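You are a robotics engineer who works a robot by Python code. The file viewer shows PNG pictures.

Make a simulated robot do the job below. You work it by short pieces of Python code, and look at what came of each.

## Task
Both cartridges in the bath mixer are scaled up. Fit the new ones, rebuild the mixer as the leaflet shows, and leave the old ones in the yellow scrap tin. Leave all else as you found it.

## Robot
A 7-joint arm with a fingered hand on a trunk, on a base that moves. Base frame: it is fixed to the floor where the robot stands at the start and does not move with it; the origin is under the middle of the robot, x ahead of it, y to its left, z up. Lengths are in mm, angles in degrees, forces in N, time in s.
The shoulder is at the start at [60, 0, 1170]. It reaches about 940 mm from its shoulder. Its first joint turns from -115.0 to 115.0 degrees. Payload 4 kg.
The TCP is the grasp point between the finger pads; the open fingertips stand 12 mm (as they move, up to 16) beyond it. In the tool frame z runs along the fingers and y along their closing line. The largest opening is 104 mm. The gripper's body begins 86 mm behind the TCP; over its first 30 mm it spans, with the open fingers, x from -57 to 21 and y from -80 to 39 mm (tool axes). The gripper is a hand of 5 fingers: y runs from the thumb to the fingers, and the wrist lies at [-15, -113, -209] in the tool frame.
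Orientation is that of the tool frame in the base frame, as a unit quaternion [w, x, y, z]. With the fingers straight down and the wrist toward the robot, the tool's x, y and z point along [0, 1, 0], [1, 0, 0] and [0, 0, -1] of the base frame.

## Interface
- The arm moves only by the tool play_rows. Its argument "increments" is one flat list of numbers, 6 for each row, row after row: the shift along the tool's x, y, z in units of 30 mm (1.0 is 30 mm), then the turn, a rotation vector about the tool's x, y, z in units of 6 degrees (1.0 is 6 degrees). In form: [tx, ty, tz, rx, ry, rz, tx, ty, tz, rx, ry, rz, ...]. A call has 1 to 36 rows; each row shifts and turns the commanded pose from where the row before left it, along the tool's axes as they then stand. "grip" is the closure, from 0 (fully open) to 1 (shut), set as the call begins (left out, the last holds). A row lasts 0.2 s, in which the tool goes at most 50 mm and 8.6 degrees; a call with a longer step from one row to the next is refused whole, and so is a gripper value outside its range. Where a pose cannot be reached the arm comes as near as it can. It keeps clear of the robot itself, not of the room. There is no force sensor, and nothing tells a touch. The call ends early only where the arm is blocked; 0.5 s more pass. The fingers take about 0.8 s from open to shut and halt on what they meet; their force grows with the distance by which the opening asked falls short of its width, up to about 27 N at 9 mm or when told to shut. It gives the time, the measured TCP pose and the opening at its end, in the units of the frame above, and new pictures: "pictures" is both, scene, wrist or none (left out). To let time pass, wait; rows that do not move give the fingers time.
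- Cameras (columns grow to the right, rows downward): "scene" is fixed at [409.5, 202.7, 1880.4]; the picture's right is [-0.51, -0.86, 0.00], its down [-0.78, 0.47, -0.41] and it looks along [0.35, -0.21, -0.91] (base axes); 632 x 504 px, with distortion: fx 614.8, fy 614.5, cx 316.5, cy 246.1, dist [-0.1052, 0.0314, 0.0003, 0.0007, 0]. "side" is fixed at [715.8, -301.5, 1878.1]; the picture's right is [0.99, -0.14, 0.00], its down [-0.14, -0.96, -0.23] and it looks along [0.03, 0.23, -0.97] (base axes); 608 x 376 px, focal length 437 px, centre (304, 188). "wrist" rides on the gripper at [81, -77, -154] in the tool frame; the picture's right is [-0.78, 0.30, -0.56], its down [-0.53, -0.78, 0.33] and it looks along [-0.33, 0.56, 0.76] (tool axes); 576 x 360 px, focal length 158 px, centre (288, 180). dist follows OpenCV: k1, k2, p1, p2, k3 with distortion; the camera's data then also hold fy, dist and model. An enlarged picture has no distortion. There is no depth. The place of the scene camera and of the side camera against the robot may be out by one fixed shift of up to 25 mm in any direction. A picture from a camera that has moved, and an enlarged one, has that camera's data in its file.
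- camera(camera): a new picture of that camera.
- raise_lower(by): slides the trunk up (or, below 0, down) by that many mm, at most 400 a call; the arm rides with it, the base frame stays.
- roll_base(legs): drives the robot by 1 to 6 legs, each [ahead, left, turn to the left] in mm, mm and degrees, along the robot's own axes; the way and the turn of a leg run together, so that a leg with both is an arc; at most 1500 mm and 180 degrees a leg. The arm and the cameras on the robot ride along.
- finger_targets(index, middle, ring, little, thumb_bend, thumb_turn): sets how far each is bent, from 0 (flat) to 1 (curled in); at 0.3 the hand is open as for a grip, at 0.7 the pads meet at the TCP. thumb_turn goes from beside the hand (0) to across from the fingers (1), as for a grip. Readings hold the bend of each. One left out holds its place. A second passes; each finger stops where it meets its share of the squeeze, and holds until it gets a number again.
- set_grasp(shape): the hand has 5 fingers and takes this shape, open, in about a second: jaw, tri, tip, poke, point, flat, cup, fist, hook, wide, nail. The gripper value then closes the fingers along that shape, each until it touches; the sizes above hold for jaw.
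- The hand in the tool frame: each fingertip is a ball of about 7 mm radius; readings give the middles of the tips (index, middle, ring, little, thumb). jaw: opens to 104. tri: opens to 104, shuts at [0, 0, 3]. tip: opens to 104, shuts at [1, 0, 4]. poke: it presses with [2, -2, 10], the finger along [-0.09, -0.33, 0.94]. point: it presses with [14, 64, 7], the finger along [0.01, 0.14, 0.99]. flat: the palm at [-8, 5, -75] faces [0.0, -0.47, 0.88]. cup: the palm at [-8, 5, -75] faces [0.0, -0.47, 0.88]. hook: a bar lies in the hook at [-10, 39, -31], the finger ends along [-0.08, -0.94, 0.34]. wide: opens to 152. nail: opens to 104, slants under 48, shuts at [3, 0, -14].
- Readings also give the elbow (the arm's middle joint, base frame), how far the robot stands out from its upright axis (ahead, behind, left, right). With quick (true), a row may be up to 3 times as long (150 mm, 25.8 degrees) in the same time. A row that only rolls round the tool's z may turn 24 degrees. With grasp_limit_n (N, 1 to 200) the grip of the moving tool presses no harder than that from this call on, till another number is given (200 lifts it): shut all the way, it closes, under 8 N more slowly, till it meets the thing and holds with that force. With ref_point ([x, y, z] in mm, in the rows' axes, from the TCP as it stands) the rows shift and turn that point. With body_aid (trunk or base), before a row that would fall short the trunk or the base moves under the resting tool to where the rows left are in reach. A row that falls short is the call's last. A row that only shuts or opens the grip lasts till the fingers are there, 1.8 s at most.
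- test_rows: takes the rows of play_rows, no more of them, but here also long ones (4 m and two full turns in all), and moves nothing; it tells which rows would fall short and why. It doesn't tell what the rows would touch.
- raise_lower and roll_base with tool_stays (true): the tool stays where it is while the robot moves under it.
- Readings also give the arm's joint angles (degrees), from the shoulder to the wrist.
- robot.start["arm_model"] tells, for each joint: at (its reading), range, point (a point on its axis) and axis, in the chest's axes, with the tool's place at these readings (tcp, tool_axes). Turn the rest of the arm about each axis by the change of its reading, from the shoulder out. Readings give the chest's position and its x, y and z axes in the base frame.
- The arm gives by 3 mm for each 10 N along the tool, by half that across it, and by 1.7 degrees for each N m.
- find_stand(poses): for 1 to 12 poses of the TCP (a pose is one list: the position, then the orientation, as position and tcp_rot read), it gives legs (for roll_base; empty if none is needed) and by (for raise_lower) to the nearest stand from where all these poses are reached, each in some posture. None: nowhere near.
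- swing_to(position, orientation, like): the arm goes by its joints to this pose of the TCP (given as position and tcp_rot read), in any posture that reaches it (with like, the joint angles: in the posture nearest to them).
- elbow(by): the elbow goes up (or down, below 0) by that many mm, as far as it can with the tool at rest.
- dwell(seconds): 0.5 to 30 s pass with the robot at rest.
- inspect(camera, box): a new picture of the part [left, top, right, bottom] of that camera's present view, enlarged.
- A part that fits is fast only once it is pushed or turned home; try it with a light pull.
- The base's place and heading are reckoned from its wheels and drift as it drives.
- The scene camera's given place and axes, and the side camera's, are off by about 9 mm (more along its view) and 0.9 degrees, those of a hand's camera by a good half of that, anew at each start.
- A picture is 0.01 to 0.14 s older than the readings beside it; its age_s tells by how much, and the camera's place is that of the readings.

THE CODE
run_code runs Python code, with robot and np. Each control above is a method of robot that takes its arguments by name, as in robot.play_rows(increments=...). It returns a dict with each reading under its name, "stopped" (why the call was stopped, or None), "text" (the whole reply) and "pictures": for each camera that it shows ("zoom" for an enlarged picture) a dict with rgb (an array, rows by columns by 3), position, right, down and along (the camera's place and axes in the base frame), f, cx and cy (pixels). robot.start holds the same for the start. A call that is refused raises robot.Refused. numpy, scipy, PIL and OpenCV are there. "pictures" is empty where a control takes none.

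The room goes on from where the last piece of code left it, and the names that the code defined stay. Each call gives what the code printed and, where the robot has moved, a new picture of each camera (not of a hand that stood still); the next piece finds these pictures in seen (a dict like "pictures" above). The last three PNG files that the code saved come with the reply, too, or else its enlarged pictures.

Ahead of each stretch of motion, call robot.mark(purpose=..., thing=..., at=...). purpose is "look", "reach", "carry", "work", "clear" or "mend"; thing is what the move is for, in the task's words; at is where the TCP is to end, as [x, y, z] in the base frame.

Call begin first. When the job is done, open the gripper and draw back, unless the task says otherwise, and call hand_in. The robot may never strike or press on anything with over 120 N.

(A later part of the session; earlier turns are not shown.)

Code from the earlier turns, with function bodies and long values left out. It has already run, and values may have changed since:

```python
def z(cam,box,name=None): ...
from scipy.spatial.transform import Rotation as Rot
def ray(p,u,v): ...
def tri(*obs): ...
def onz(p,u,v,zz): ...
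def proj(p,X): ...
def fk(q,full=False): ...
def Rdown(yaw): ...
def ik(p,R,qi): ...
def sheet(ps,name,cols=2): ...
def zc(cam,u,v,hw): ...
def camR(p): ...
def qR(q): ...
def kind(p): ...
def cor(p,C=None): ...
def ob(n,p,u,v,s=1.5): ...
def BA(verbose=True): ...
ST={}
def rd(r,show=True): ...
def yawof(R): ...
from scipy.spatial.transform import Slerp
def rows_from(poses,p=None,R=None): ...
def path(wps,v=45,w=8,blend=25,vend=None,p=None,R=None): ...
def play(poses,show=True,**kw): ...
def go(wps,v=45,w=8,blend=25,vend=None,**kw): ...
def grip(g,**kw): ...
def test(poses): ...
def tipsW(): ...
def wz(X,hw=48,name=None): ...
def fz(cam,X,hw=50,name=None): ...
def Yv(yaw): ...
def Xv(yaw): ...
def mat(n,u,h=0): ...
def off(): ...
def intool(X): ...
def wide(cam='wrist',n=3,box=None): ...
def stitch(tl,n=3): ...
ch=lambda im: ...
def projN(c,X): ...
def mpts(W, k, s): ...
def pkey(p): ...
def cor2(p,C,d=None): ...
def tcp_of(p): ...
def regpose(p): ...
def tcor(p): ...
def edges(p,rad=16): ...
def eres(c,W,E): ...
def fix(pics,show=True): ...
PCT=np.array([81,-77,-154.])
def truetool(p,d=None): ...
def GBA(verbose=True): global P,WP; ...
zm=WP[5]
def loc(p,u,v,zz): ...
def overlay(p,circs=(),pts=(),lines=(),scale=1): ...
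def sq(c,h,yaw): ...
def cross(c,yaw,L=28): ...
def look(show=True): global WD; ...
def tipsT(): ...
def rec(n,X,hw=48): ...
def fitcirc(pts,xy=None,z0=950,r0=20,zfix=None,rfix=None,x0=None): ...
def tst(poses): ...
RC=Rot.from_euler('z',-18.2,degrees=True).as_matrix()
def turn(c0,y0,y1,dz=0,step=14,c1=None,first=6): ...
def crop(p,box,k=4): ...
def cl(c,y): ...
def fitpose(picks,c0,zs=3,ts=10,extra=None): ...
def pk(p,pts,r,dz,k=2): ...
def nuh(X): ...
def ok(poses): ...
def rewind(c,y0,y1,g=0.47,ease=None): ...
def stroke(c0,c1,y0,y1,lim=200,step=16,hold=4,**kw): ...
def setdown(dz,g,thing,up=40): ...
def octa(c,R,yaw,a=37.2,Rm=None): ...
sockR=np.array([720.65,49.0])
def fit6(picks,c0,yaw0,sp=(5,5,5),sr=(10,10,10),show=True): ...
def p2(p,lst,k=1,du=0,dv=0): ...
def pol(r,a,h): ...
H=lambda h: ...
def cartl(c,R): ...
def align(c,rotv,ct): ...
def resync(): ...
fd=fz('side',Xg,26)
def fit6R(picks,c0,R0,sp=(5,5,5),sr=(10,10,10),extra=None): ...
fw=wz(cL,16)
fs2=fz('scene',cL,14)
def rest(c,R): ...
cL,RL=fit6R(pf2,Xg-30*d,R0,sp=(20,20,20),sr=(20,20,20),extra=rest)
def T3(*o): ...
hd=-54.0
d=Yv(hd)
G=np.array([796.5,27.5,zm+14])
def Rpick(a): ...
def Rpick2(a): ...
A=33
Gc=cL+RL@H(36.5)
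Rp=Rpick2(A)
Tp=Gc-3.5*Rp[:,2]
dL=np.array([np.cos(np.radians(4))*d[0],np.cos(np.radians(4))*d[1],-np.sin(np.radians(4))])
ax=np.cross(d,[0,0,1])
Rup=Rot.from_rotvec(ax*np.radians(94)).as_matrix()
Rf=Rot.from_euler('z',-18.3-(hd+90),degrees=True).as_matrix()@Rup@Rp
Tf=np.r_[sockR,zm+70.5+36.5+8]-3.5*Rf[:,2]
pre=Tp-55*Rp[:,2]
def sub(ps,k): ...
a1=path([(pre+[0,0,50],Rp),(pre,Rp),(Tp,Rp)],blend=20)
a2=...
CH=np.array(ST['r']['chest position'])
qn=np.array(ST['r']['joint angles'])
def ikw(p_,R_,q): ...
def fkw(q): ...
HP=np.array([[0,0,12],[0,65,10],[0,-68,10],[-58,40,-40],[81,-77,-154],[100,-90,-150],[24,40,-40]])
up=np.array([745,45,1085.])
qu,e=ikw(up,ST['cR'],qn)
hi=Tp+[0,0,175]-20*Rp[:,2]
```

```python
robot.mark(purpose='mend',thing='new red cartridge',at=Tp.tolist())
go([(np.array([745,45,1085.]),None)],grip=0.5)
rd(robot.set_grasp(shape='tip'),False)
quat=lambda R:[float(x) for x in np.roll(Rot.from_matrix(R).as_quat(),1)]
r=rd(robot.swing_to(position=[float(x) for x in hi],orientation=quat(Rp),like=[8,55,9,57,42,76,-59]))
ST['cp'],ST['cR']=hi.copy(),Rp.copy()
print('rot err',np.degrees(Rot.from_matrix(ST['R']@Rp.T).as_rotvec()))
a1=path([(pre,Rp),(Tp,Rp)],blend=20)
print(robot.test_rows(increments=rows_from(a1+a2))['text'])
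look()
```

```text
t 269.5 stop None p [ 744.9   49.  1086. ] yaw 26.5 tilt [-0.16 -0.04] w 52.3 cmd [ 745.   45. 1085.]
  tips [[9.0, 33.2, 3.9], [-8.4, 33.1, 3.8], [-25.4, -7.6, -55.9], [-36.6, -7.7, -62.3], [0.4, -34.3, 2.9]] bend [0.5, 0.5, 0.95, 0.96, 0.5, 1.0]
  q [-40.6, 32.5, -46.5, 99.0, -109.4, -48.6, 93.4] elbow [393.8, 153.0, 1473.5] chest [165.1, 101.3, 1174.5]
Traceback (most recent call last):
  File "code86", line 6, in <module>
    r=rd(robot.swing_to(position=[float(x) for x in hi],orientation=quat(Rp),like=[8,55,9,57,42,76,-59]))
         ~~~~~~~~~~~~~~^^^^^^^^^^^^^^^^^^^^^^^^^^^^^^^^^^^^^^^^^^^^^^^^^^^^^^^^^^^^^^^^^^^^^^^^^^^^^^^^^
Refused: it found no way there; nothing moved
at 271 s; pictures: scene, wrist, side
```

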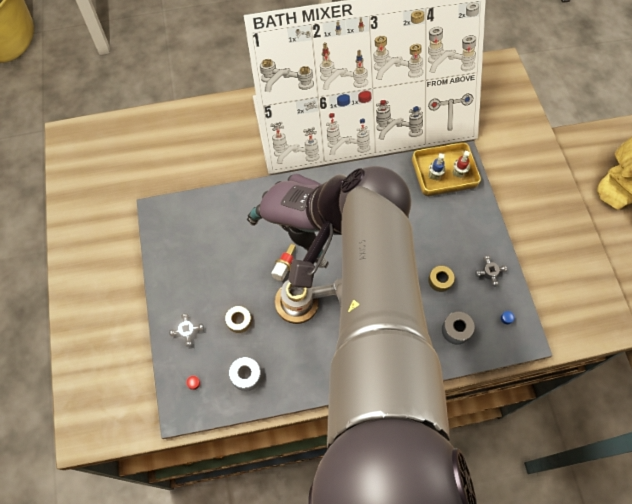

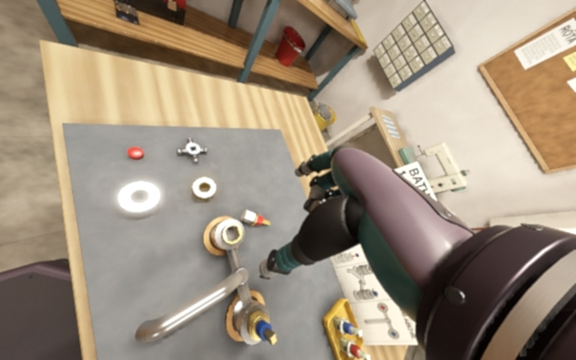

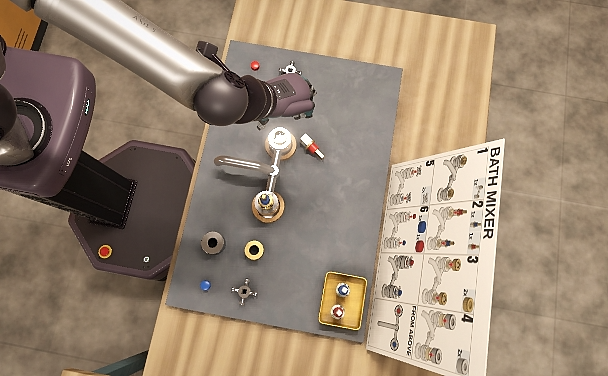

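```python
r=rd(robot.camera(camera='wrist'),False) if False else None
qn=np.array([-40.6,32.5,-46.5,99.0,-109.4,-48.6,93.4]);p0=fkw(qn)[0]
res=[]
for frac in (0,.3,.6,1.0):
    Rt=Slerp([0,1],Rot.from_matrix([Rdown(26.5),Rp]))(frac).as_matrix()
    for pt in ([770,30,1060],[790,20,1030],[800,10,1010],[770,30,1100]):
        for like in ([10,40,15,90,20,25,-45],[30,45,45,90,0,30,-45]):
            q,e=ikw(np.array(pt,float),Rt,np.array(like,float))
            if e>1 or q[5]<8: continue
            tr=[fkw(qn*(1-s)+q*s) for s in np.linspace(0,1,15)];X=np.array([t[0] for t in tr])
            u=(X[-1]-X[0]);s=np.clip((X-X[0])@u/(u@u),0,1);dev=np.linalg.norm(X-X[0]-s[:,None]*u,axis=1).max()
            sink=min(X[0,2],X[-1,2])-X[:,2].min();low=min((HP@t[1].T+t[0])[:,2].min() for t in tr)
            print(frac,pt,np.round(q),'dev %.0f sink %.0f low %.0f'%(dev,sink,low))
```

```text
0 [770, 30, 1060] [ 15.  34.  25.  94.  21.  28. -58.] dev 118 sink 16 low 1032
0 [770, 30, 1060] [ 26.  38.  42.  94.  -2.  26. -41.] dev 95 sink 26 low 1021
0 [790, 20, 1030] [ 14.  40.  25.  90.  19.  26. -59.] dev 107 sink 13 low 1005
0 [790, 20, 1030] [ 24.  44.  39.  90.  -3.  25. -42.] dev 80 sink 21 low 997
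0 [800, 10, 1010] [ 15.  44.  25.  88.  19.  25. -60.] dev 103 sink 12 low 986
0 [800, 10, 1010] [ 23.  47.  39.  88.  -4.  24. -43.] dev 72 sink 19 low 979
0 [770, 30, 1100] [ 13.  30.  23.  92.  21.  33. -55.] dev 125 sink 7 low 1069
0 [770, 30, 1100] [ 27.  35.  44.  92.  -1.  32. -39.] dev 106 sink 20 low 1051
0.3 [770, 30, 1060] [ 18.  39.  27.  87.  24.  39. -60.] dev 138 sink 33 low 1009
0.3 [770, 30, 1060] [ 30.  45.  46.  87.   1.  37. -44.] dev 114 sink 51 low 996
0.3 [790, 20, 1030] [ 17.  45.  27.  83.  23.  38. -61.] dev 125 sink 30 low 982
0.3 [790, 20, 1030] [ 27.  50.  44.  83.  -0.  36. -45.] dev 98 sink 45 low 971
0.3 [800, 10, 1010] [ 17.  49.  26.  80.  22.  38. -62.] dev 119 sink 28 low 964
0.3 [800, 10, 1010] [ 27.  54.  43.  80.  -1.  36. -47.] dev 88 sink 41 low 954
0.3 [770, 30, 1100] [ 17.  35.  25.  85.  25.  44. -57.] dev 146 sink 27 low 1045
0.3 [770, 30, 1100] [ 30.  41.  47.  85.   2.  42. -42.] dev 127 sink 46 low 1029
0.6 [770, 30, 1060] [ 19.  45.  28.  79.  26.  51. -60.] dev 155 sink 54 low 983
0.6 [770, 30, 1060] [ 31.  52.  48.  79.   4.  48. -46.] dev 134 sink 75 low 966
0.6 [790, 20, 1030] [ 18.  51.  27.  75.  25.  51. -60.] dev 142 sink 48 low 958
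0.6 [790, 20, 1030] [ 28.  57.  46.  75.   3.  48. -47.] dev 116 sink 67 low 942
0.6 [800, 10, 1010] [ 18.  54.  26.  71.  24.  51. -61.] dev 136 sink 44 low 942
0.6 [800, 10, 1010] [ 27.  60.  46.  71.   2.  48. -48.] dev 106 sink 62 low 926
0.6 [770, 30, 1100] [ 19.  41.  27.  78.  27.  55. -57.] dev 163 sink 48 low 1016
0.6 [770, 30, 1100] [ 31.  48.  49.  78.   5.  52. -44.] dev 146 sink 72 low 999
1.0 [770, 30, 1060] [ 20.  54.  28.  69.  28.  66. -57.] dev 174 sink 82 low 947
1.0 [770, 30, 1060] [ 30.  60.  50.  69.   7.  63. -46.] dev 156 sink 106 low 929
1.0 [790, 20, 1030] [ 18.  59.  28.  63.  27.  66. -58.] dev 160 sink 74 low 924
1.0 [790, 20, 1030] [ 27.  66.  48.  63.   6.  64. -47.] dev 137 sink 93 low 909
1.0 [800, 10, 1010] [ 18.  63.  27.  58.  26.  67. -58.] dev 153 sink 68 low 909
1.0 [800, 10, 1010] [ 26.  69.  47.  58.   5.  65. -49.] dev 125 sink 85 low 895
1.0 [770, 30, 1100] [ 20.  50.  28.  67.  29.  69. -54.] dev 181 sink 77 low 980
1.0 [770, 30, 1100] [ 30.  57.  50.  67.   8.  66. -43.] dev 169 sink 103 low 960
at 271 s; pictures: none, as the robot has not moved
```

```python
hi=np.array([795,15,1045.]);Rh=Slerp([0,1],Rot.from_matrix([Rdown(26.5),Rp]))(.15).as_matrix()
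r=rd(robot.swing_to(position=[float(x) for x in hi],orientation=quat(Rh),like=[20,44,33,85,10,32,-52]))
ST['cp'],ST['cR']=hi.copy(),Rh.copy()
print('rot err',np.degrees(Rot.from_matrix(ST['R']@Rh.T).as_rotvec()))
a1=path([(pre+[0,0,25],Rp),(pre,Rp),(Tp,Rp)],blend=20)
print(robot.test_rows(increments=rows_from(a1+a2))['text'])
look()
fs=fz('scene',Gc,30);fd=fz('side',Gc,26);fw=wz(Gc,40)
sheet([overlay(p,[(cL+RL@H(46),10.2,RL),(cL+RL@H(26.5),15,RL)],[Gc],lines=cartl(cL,RL)) for p in (fd,fs,fw)],'a')
```

```text
t 277.3 stop None p [ 794.6   14.7 1045.3] yaw 28.0 tilt [4.07 2.77] w 97.1 cmd [ 745.   45. 1085.]
  tips [[-0.3, 57.8, 2.1], [-8.9, -4.2, -46.8], [-25.2, -6.7, -54.8], [-36.6, -7.7, -62.3], [-0.6, -58.9, 1.9]] bend [0.31, 0.93, 0.95, 0.96, 0.33, 0.97]
  q [21.4, 43.6, 35.0, 84.6, 9.0, 33.8, -50.6] elbow [402.8, -73.5, 1427.8] chest [165.2, 100.7, 1172.9]
rot err [-0.13  0.14  0.06]
every row is in reach
fingertips at the last pose, as now bent (base frame): [[776.0, 32.0, 952.0], [729.0, 88.0, 984.0], [726.0, 88.0, 1001.0], [725.0, 89.0, 1014.0], [665.0, 69.0, 952.0]]
fix [ 0.37 -0.26  0.18 -0.05 -0.05  0.04] sd [0.29 0.36 0.2  0.06 0.05 0.03] n [ 73  52   0 160  25   7  18  18] med 0.1204972990282854
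true [ 794.24   13.23 1045.72] cmd-true [ 0.76  1.77 -0.72] yaw 28.09 tilt [4.06 2.78]
at 287 s; pictures: scene, wrist, side, a.png
```

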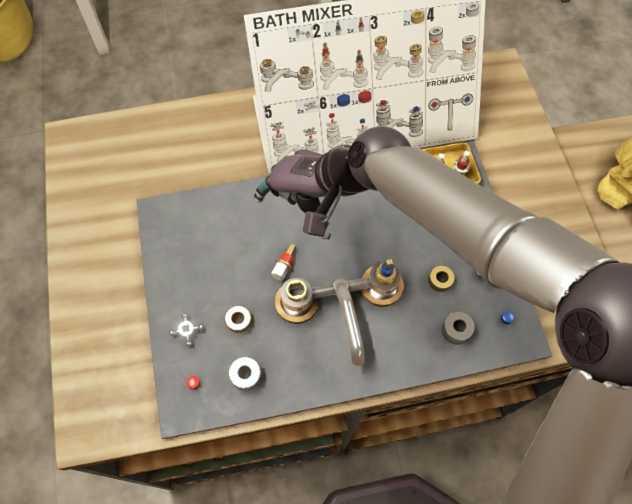

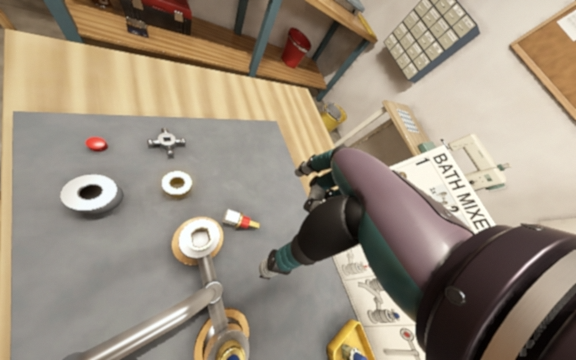

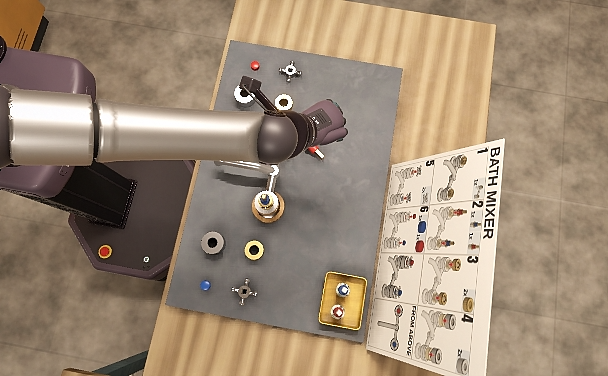

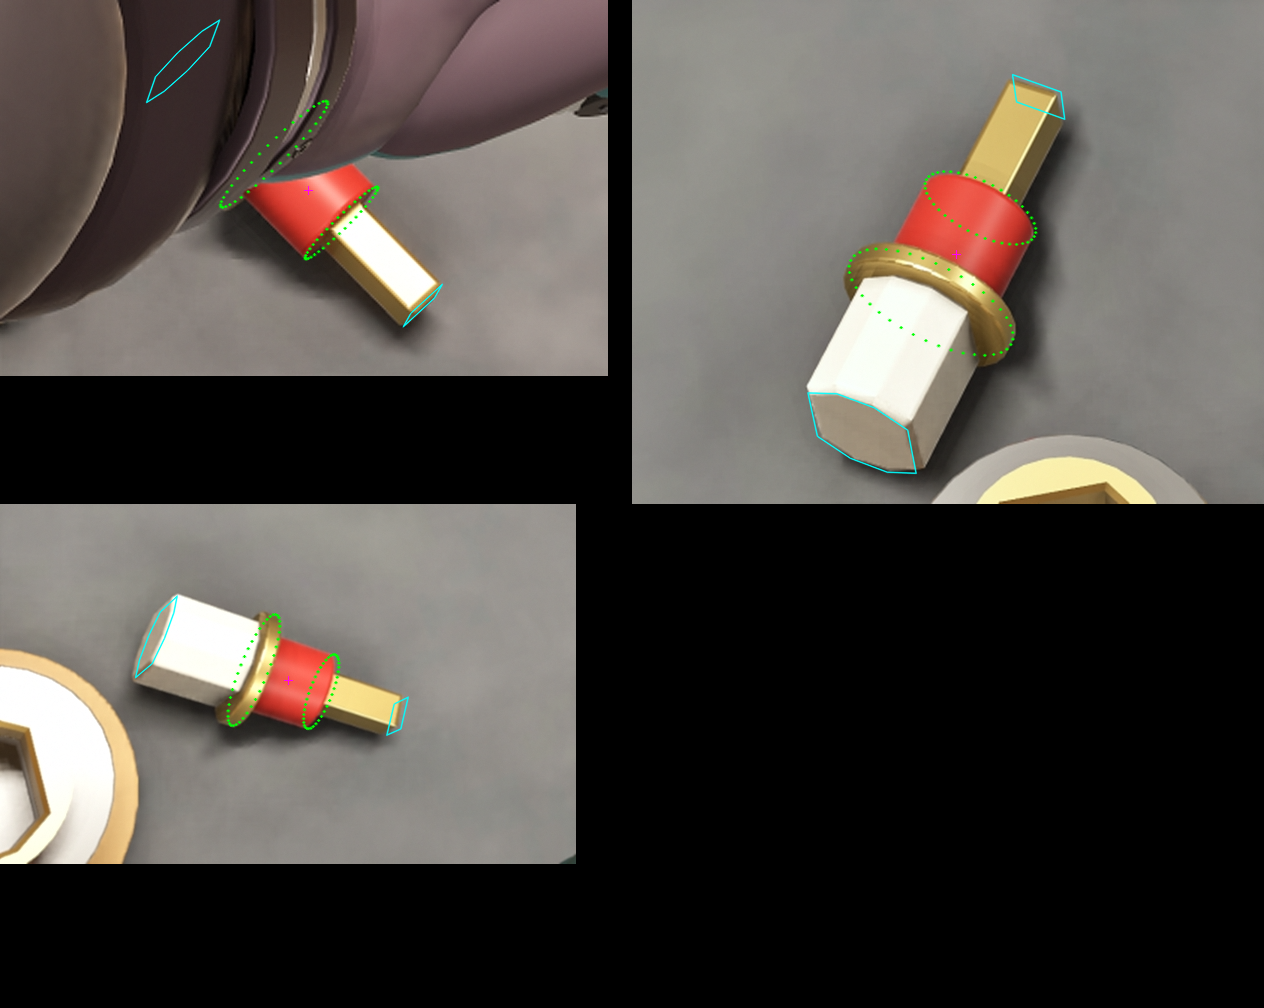

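```python
o=np.array([1.5,1.8,-0.5])
go([(pre+[0,0,25]+o,Rp),(Tp-8*Rp[:,2]+o,Rp)],blend=25,v=30,vend=6,grip=0.58)
o=look()
fw=wz(Gc,48);fs=fz('scene',Gc,36);fd=fz('side',Gc,40)
print(tipsT()-[0,0,zm],Gc-[0,0,zm],'Gc in tool',ST['tR'].T@(Gc-ST['tp']))
sheet([overlay(p,[(cL+RL@H(46),10.2,RL),(cL+RL@H(26.5),15,RL)],[Gc]+list(tipsT())) for p in (fw,fs,fd)],'a')
```

```text
t 291.0 stop None p [800.1  25.8 894.9] yaw 36.0 tilt [26.55 19.59] w 44.4 cmd [800.8   25.51 894.61]
  tips [[-0.1, 28.2, 3.1], [-8.9, -4.2, -46.8], [-25.2, -6.7, -54.8], [-36.3, -8.3, -61.3], [0.1, -29.0, 3.3]] bend [0.54, 0.93, 0.95, 0.96, 0.53, 1.0]
  q [20.6, 77.3, 37.5, 57.4, 12.6, 57.6, -58.8] elbow [483.4, -133.1, 1248.3] chest [165.6, 100.4, 1173.0]
fix [ 0.8  -0.35 -1.29  0.19 -0.03 -0.  ] sd [0.26 0.21 0.35 0.08 0.05 0.06] n [ 14  44   0 153   6   0  18   0] med 0.12849771915165678
true [800.26  24.32 894.13] cmd-true [0.53 1.19 0.48] yaw 36.15 tilt [26.67 19.48]
[[822.09  42.25  19.31]
 [816.32  -4.78  56.35]
 [824.93 -20.81  54.18]
 [831.22 -32.13  53.58]
 [775.73   8.73  19.25]] [795.61  28.77  13.3 ] Gc in tool [ 0.59 -1.13 10.72]
at 291 s; pictures: scene, wrist, side, a.png
```

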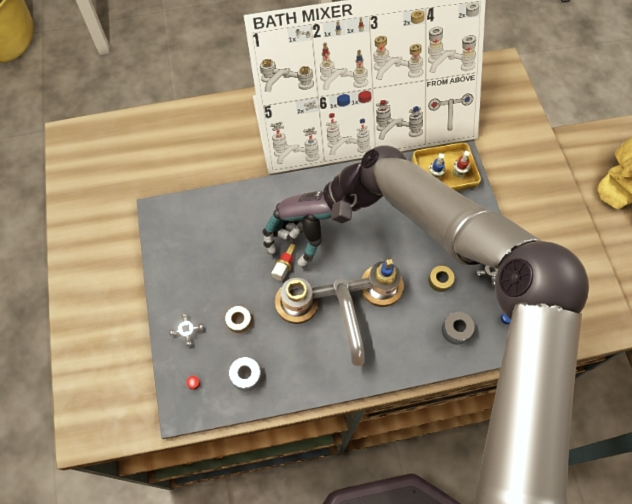

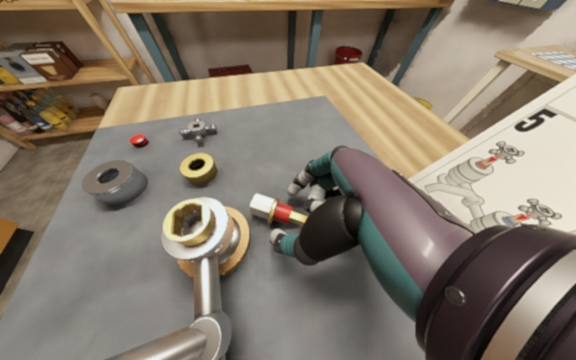

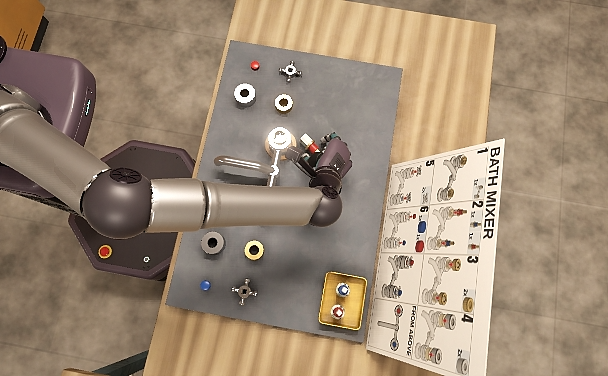

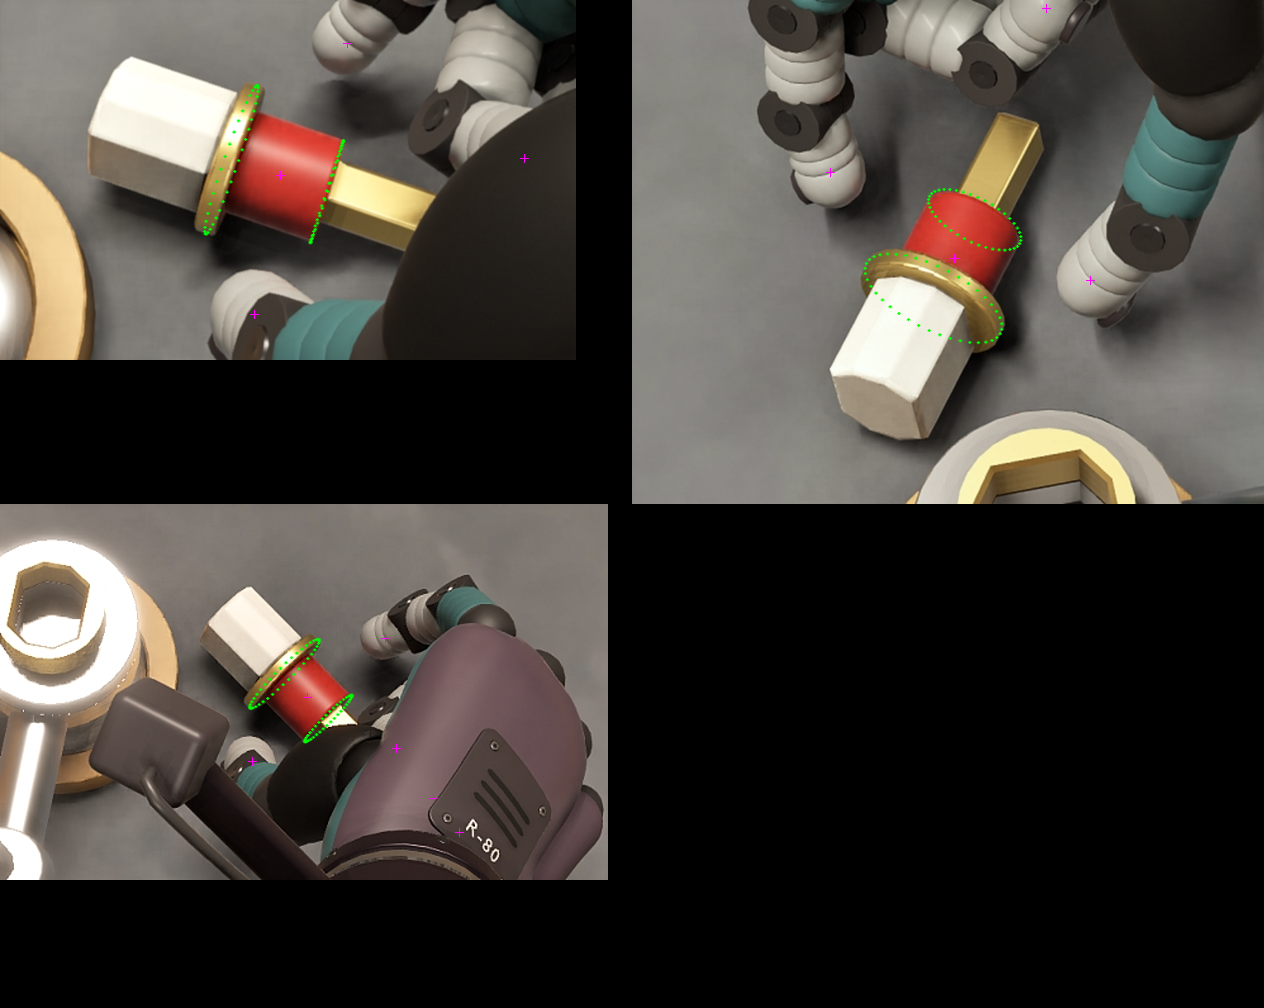

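```python
dv=ST['tR']@np.array([0.3,-0.4,7.4])
go([(ST['cp']+dv,None)],v=4,vend=4)
look();print('Gc in tool',ST['tR'].T@(Gc-ST['tp']))
grip(1.0,grasp_limit_n=18)
look()
fw=wz(Gc,48);fs=fz('scene',Gc,36)
print(tipsT()-[0,0,zm],Gc-[0,0,zm])
sheet([overlay(p,[(cL+RL@H(46),10.2,RL),(cL+RL@H(26.5),15,RL)],list(tipsT())) for p in (fw,fs)],'a')
```

```text
t 291.8 stop None p [798.3  27.8 888.3] yaw 36.0 tilt [26.55 19.59] w 44.4 cmd [797.95  28.73 888.57]
  tips [[-0.1, 28.2, 3.1], [-8.9, -4.2, -46.8], [-25.2, -6.7, -54.8], [-36.3, -8.3, -61.3], [0.1, -29.0, 3.3]] bend [0.54, 0.93, 0.95, 0.96, 0.53, 1.0]
  q [20.7, 77.7, 37.5, 57.9, 12.6, 56.8, -59.3] elbow [487.5, -134.1, 1249.9] chest [165.6, 100.4, 1172.9]
fix [ 0.31 -1.29 -1.03  0.16 -0.06  0.14] sd [0.25 0.21 0.28 0.07 0.05 0.05] n [ 16  50   0 153   6   0  18   0] med 0.13412813114194638
true [798.16  26.8  887.69] cmd-true [-0.22  1.93  0.88] yaw 36.17 tilt [26.64 19.46]
Gc in tool [ 1.39 -0.9   3.55]
t 294.7 stop None p [798.1  27.9 888.1] yaw 36.0 tilt [26.55 19.59] w 14.9 cmd [797.95  28.73 888.57]
  tips [[2.6, 11.5, 4.7], [-9.1, -4.0, -54.6], [-25.2, -6.5, -63.0], [-36.2, -7.4, -67.5], [-2.3, -17.4, 2.2]] bend [0.66, 0.98, 1.0, 1.0, 0.62, 1.0]
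  q [20.7, 77.7, 37.5, 58.0, 12.6, 56.7, -59.3] elbow [487.5, -134.1, 1249.9] chest [165.6, 100.4, 1173.0]
fix [ 0.19 -1.32 -1.04  0.16 -0.07  0.13] sd [0.24 0.2  0.28 0.07 0.05 0.05] n [ 16  50   0 154   6   0  18   0] med 0.14184822868900993
true [797.95  26.97 887.48] cmd-true [-0.01  1.76  1.09] yaw 36.15 tilt [26.64 19.45]
[[804.44  37.58  12.79]
 [816.75  -5.56  56.16]
 [825.4  -21.63  54.44]
 [831.56 -31.59  52.22]
 [784.33  16.11  12.21]] [795.61  28.77  13.3 ]
at 295 s; pictures: scene, wrist, side, a.png
```

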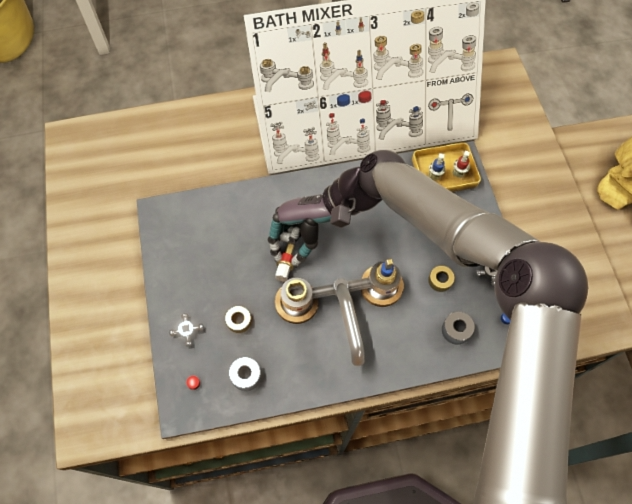

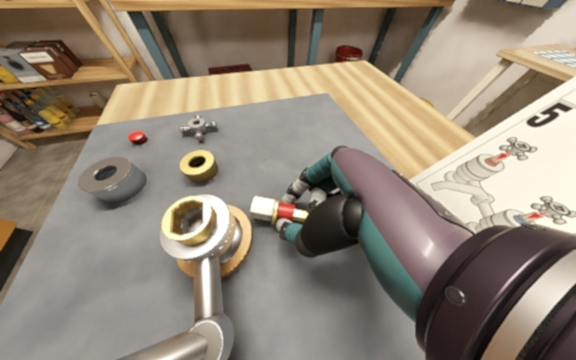

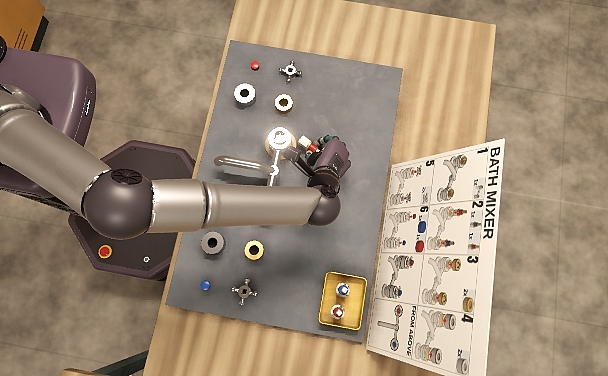

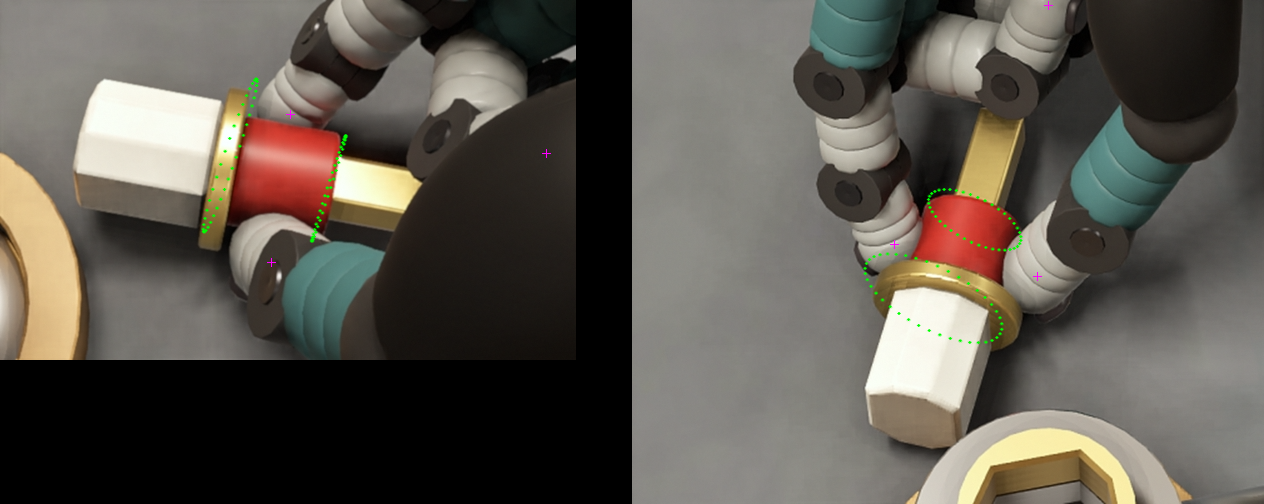

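```python
fw0=wz(ST['tp'],48)
go([(ST['cp']+[3,0,30],None)],v=10,vend=8,grip=1.0,grasp_limit_n=14)
look()
fw=wz(ST['tp'],48);fs=fz('scene',ST['tp']-[10,-10,0],30);fd=fz('side',ST['tp']-[10,-10,0],26)
sheet([crop(fw,(0,0,576,360),2)],'a',1);sheet([fs,fd,fw0],'b')
```

```text
t 296.1 stop None p [801.3  28.6 917.7] yaw 36.0 tilt [26.55 19.59] w 14.7 cmd [800.95  28.73 918.57]
  tips [[0.4, 12.5, 3.5], [-8.4, -2.1, -58.1], [-25.3, -3.6, -65.7], [-37.8, -4.6, -71.8], [4.2, -17.8, 2.8]] bend [0.65, 1.0, 1.0, 1.0, 0.62, 1.0]
  q [20.9, 74.5, 37.9, 59.0, 12.9, 58.0, -57.4] elbow [479.0, -132.4, 1266.8] chest [165.7, 100.4, 1172.9]
fix [-0.04  0.77  0.45  0.03  0.03  0.07] sd [0.28 0.23 0.2  0.05 0.04 0.05] n [ 44  34   0 157   6   0  18   0] med 0.14938266607824321
true [800.84  27.74 918.29] cmd-true [0.11 0.99 0.28] yaw 36.24 tilt [26.36 19.65]
at 296 s; pictures: scene, wrist, side, a.png, b.png
```

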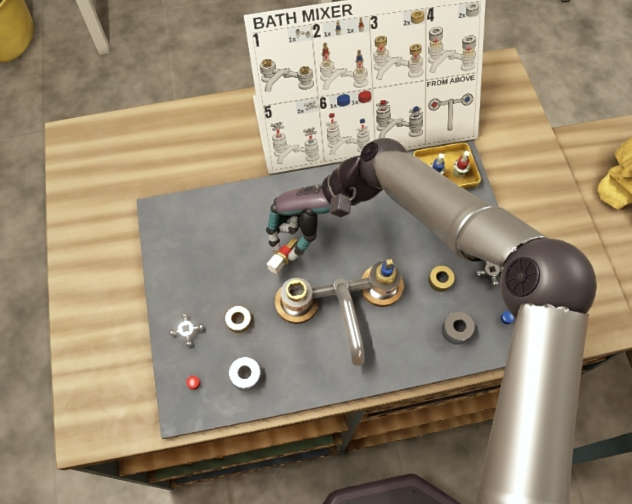

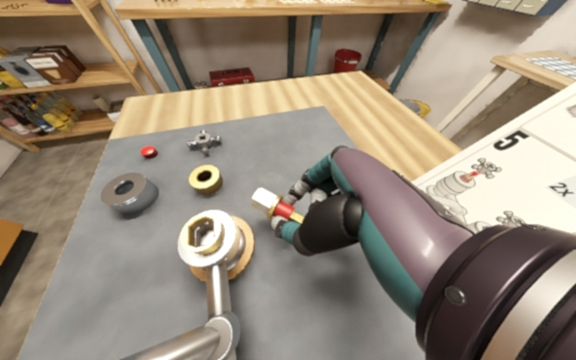

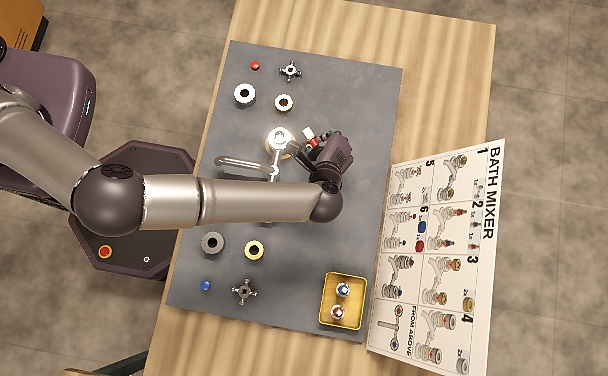

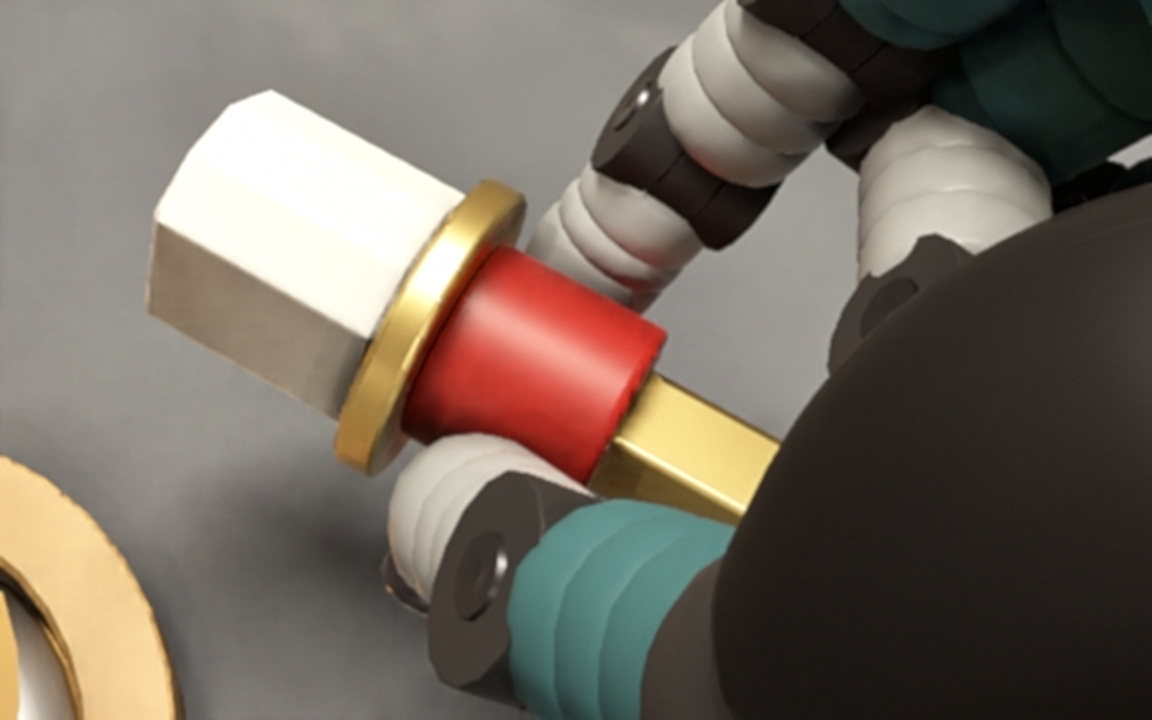

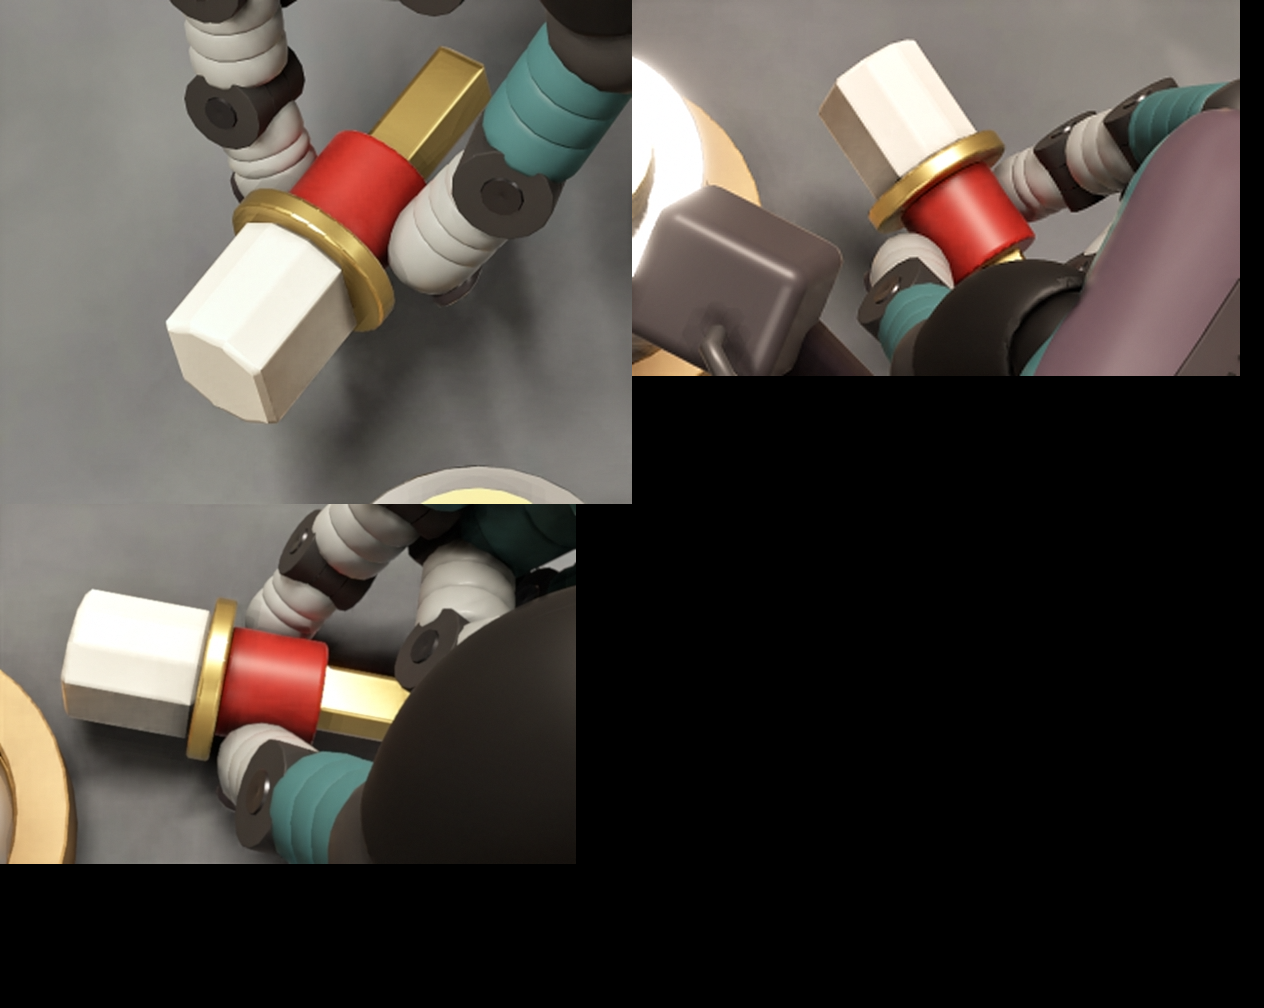

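```python
pf=p2(fw,[((157,212),pol(11.8,140,.4)),((147,310),pol(11.8,220,.4)),((271,89),pol(11.8,40,.4)),((368,340),pol(11.8,140,23.2)),((655,372),(4.5,4.5,45.7)),((616,441),(-4.5,4.5,45.7))],2)
pf+=p2(fs,[((166,321),pol(11.8,40,.4)),((262,371),pol(11.8,140,.4)),((270,423),pol(11.8,220,.4)),((180,373),pol(11.8,320,.4)),((441,47),(4.3,4.3,69)),((484,66),(-4.3,4.3,69))])
pf+=p2(fd,[((913,40),pol(11.8,40,.4)),((836,82),pol(11.8,140,.4)),((819,113),pol(11.8,220,.4))],1,632)
c,R=fit6R(pf,cL+[3,0,30],RL,sp=(20,20,20),sr=(30,30,30))
print('axis heading',np.degrees(np.arctan2(R[1,2],R[0,2])),'elev',np.degrees(np.arcsin(R[2,2])),'roll',np.degrees(np.arcsin(R[2,0])))
Ct=ST['tR'].T@(c-ST['tp']);Rt=ST['tR'].T@R;print('in tool',Ct,'\n',Rt)
for t_ in np.array(ST['r']['fingertips'])[[0,4]]:
    q=Rt.T@(t_-Ct);print('tip in part',q,np.hypot(*q[:2]),np.degrees(np.arctan2(q[1],q[0])))
sheet([overlay(p,[(c+R@H(45.7),10.2,R),(c+R@H(26.5),15,R)],lines=cartl(c,R)) for p in (fw,fs,fd)],'a')
```

```text
origin [780.72  62.75 920.59] h 48.4 rot [-1.94  5.96 -9.74] sd [0.08 0.07 0.22 0.36 0.42 0.15] 
 res [-1.6  5.5 -1.1  0.7 -4.6  3.1  1.2  2.6 -4.3  0.9 -5.   3.3  0.5 -0.7
 -4.7 -3.   1.3 -2.6  1.6 -0.1 -1.3 -2.8 -1.7 -0.8  1.4 -1.7  4.  -1.2
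  3.7 -3.5]
axis heading -64.25996363120777 elev -6.213166018774715 roll -11.491122098550374
in tool [34.97  4.46 19.84] 
 [[-0.24  0.41 -0.88]
 [ 0.97  0.17 -0.18]
 [ 0.08 -0.9  -0.44]]
tip in part [14.73  1.81 36.15] 14.83783539781989 7.013691916445998
tip in part [-15.57  -1.24  38.58] 15.61711655692235 -175.43386671951302
at 296 s; pictures: a.png
```

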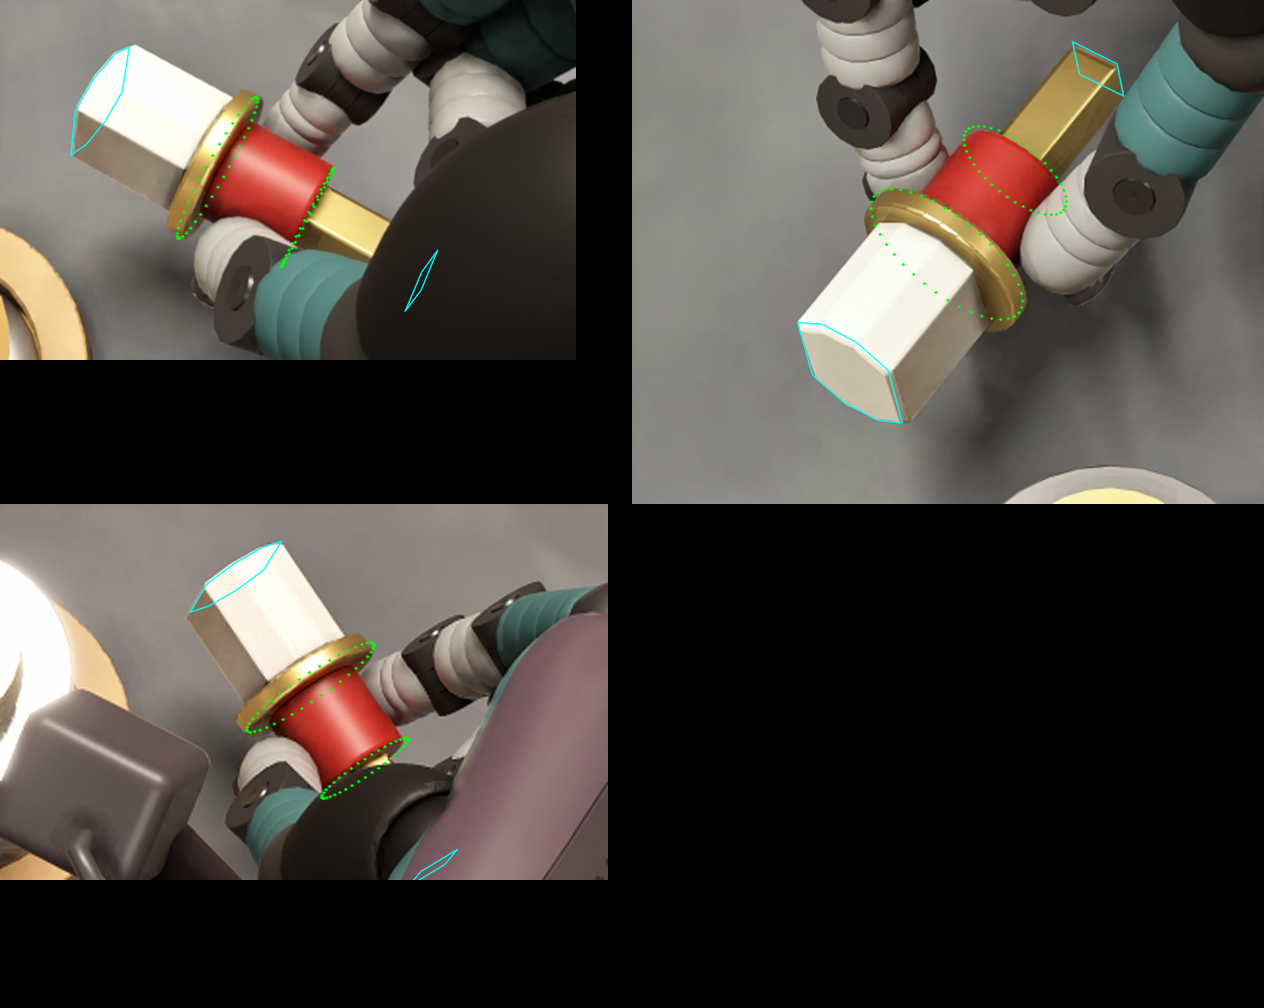

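```python
Rtar=Rot.from_euler('z',-18.3,degrees=True).as_matrix()
Rf=Rtar@Rt.T;Tf=np.r_[sockR,zm+70.5+12]-Rf@Ct
print(Tf,Rf.T,'cam',Tf+Rf@PCT-[0,0,zm],'wrist',Tf+Rf@[-15,-113,-209])
o=np.array([0.5,1.2,0.3]);c0=ST['cp'];sl=Slerp([0,1],Rot.from_matrix([ST['cR'],Rf]))
ps=path([(c0+[0,0,45],sl(.15).as_matrix()),(Tf+[45,-12,8]+o,sl(.85).as_matrix()),(Tf+[8,-2,6]+o,Rf),(Tf+o,Rf)],v=20,w=6,blend=20,vend=5)
print(len(ps));ok(ps+[(Tf-[0,0,20]+o,Rf),(Tf-[0,0,42]+o,Rf)])
play(ps)
look()
fw=wz(ST['tp']-[0,0,15],48);fs=fz('scene',ST['tp']-[0,0,20],30);fd=fz('side',ST['tp']-[0,0,20],26)
sheet([crop(fw,(0,0,576,360),2)],'a',1);sheet([fs,fd],'b')
```

```text
[723.79  50.72 994.96] [[-0.1   0.46 -0.88]
 [ 0.97 -0.14 -0.18]
 [-0.21 -0.87 -0.44]] cam [672.87 233.77 133.03] wrist [ 658.48  242.26 1120.34]
19
t 300.5 stop None p [724.6  51.6 995.7] yaw -8.3 tilt [-61.19  18.47] w 14.4 cmd [724.29  51.92 995.26]
  tips [[0.4, 12.5, 3.5], [-8.4, -2.1, -58.1], [-25.3, -3.6, -65.7], [-37.8, -4.6, -71.8], [-0.1, -18.3, 1.9]] bend [0.66, 1.0, 1.0, 1.0, 0.62, 1.0]
  q [-74.3, 63.1, -51.4, 96.2, -32.6, 35.6, 33.9] elbow [394.1, 342.1, 1334.4] chest [165.6, 101.3, 1174.0]
fix [-1.81 -0.41  0.33  0.    0.05 -0.12] sd [0.21 0.22 0.12 0.04 0.04 0.04] n [86 40 37  0 11  0 21 11] med 0.09305217624136974
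true [723.25  50.62 996.16] cmd-true [ 1.05  1.29 -0.91] yaw -8.08 tilt [-61.35  18.37]
at 301 s; pictures: scene, wrist, side, a.png, b.png
```

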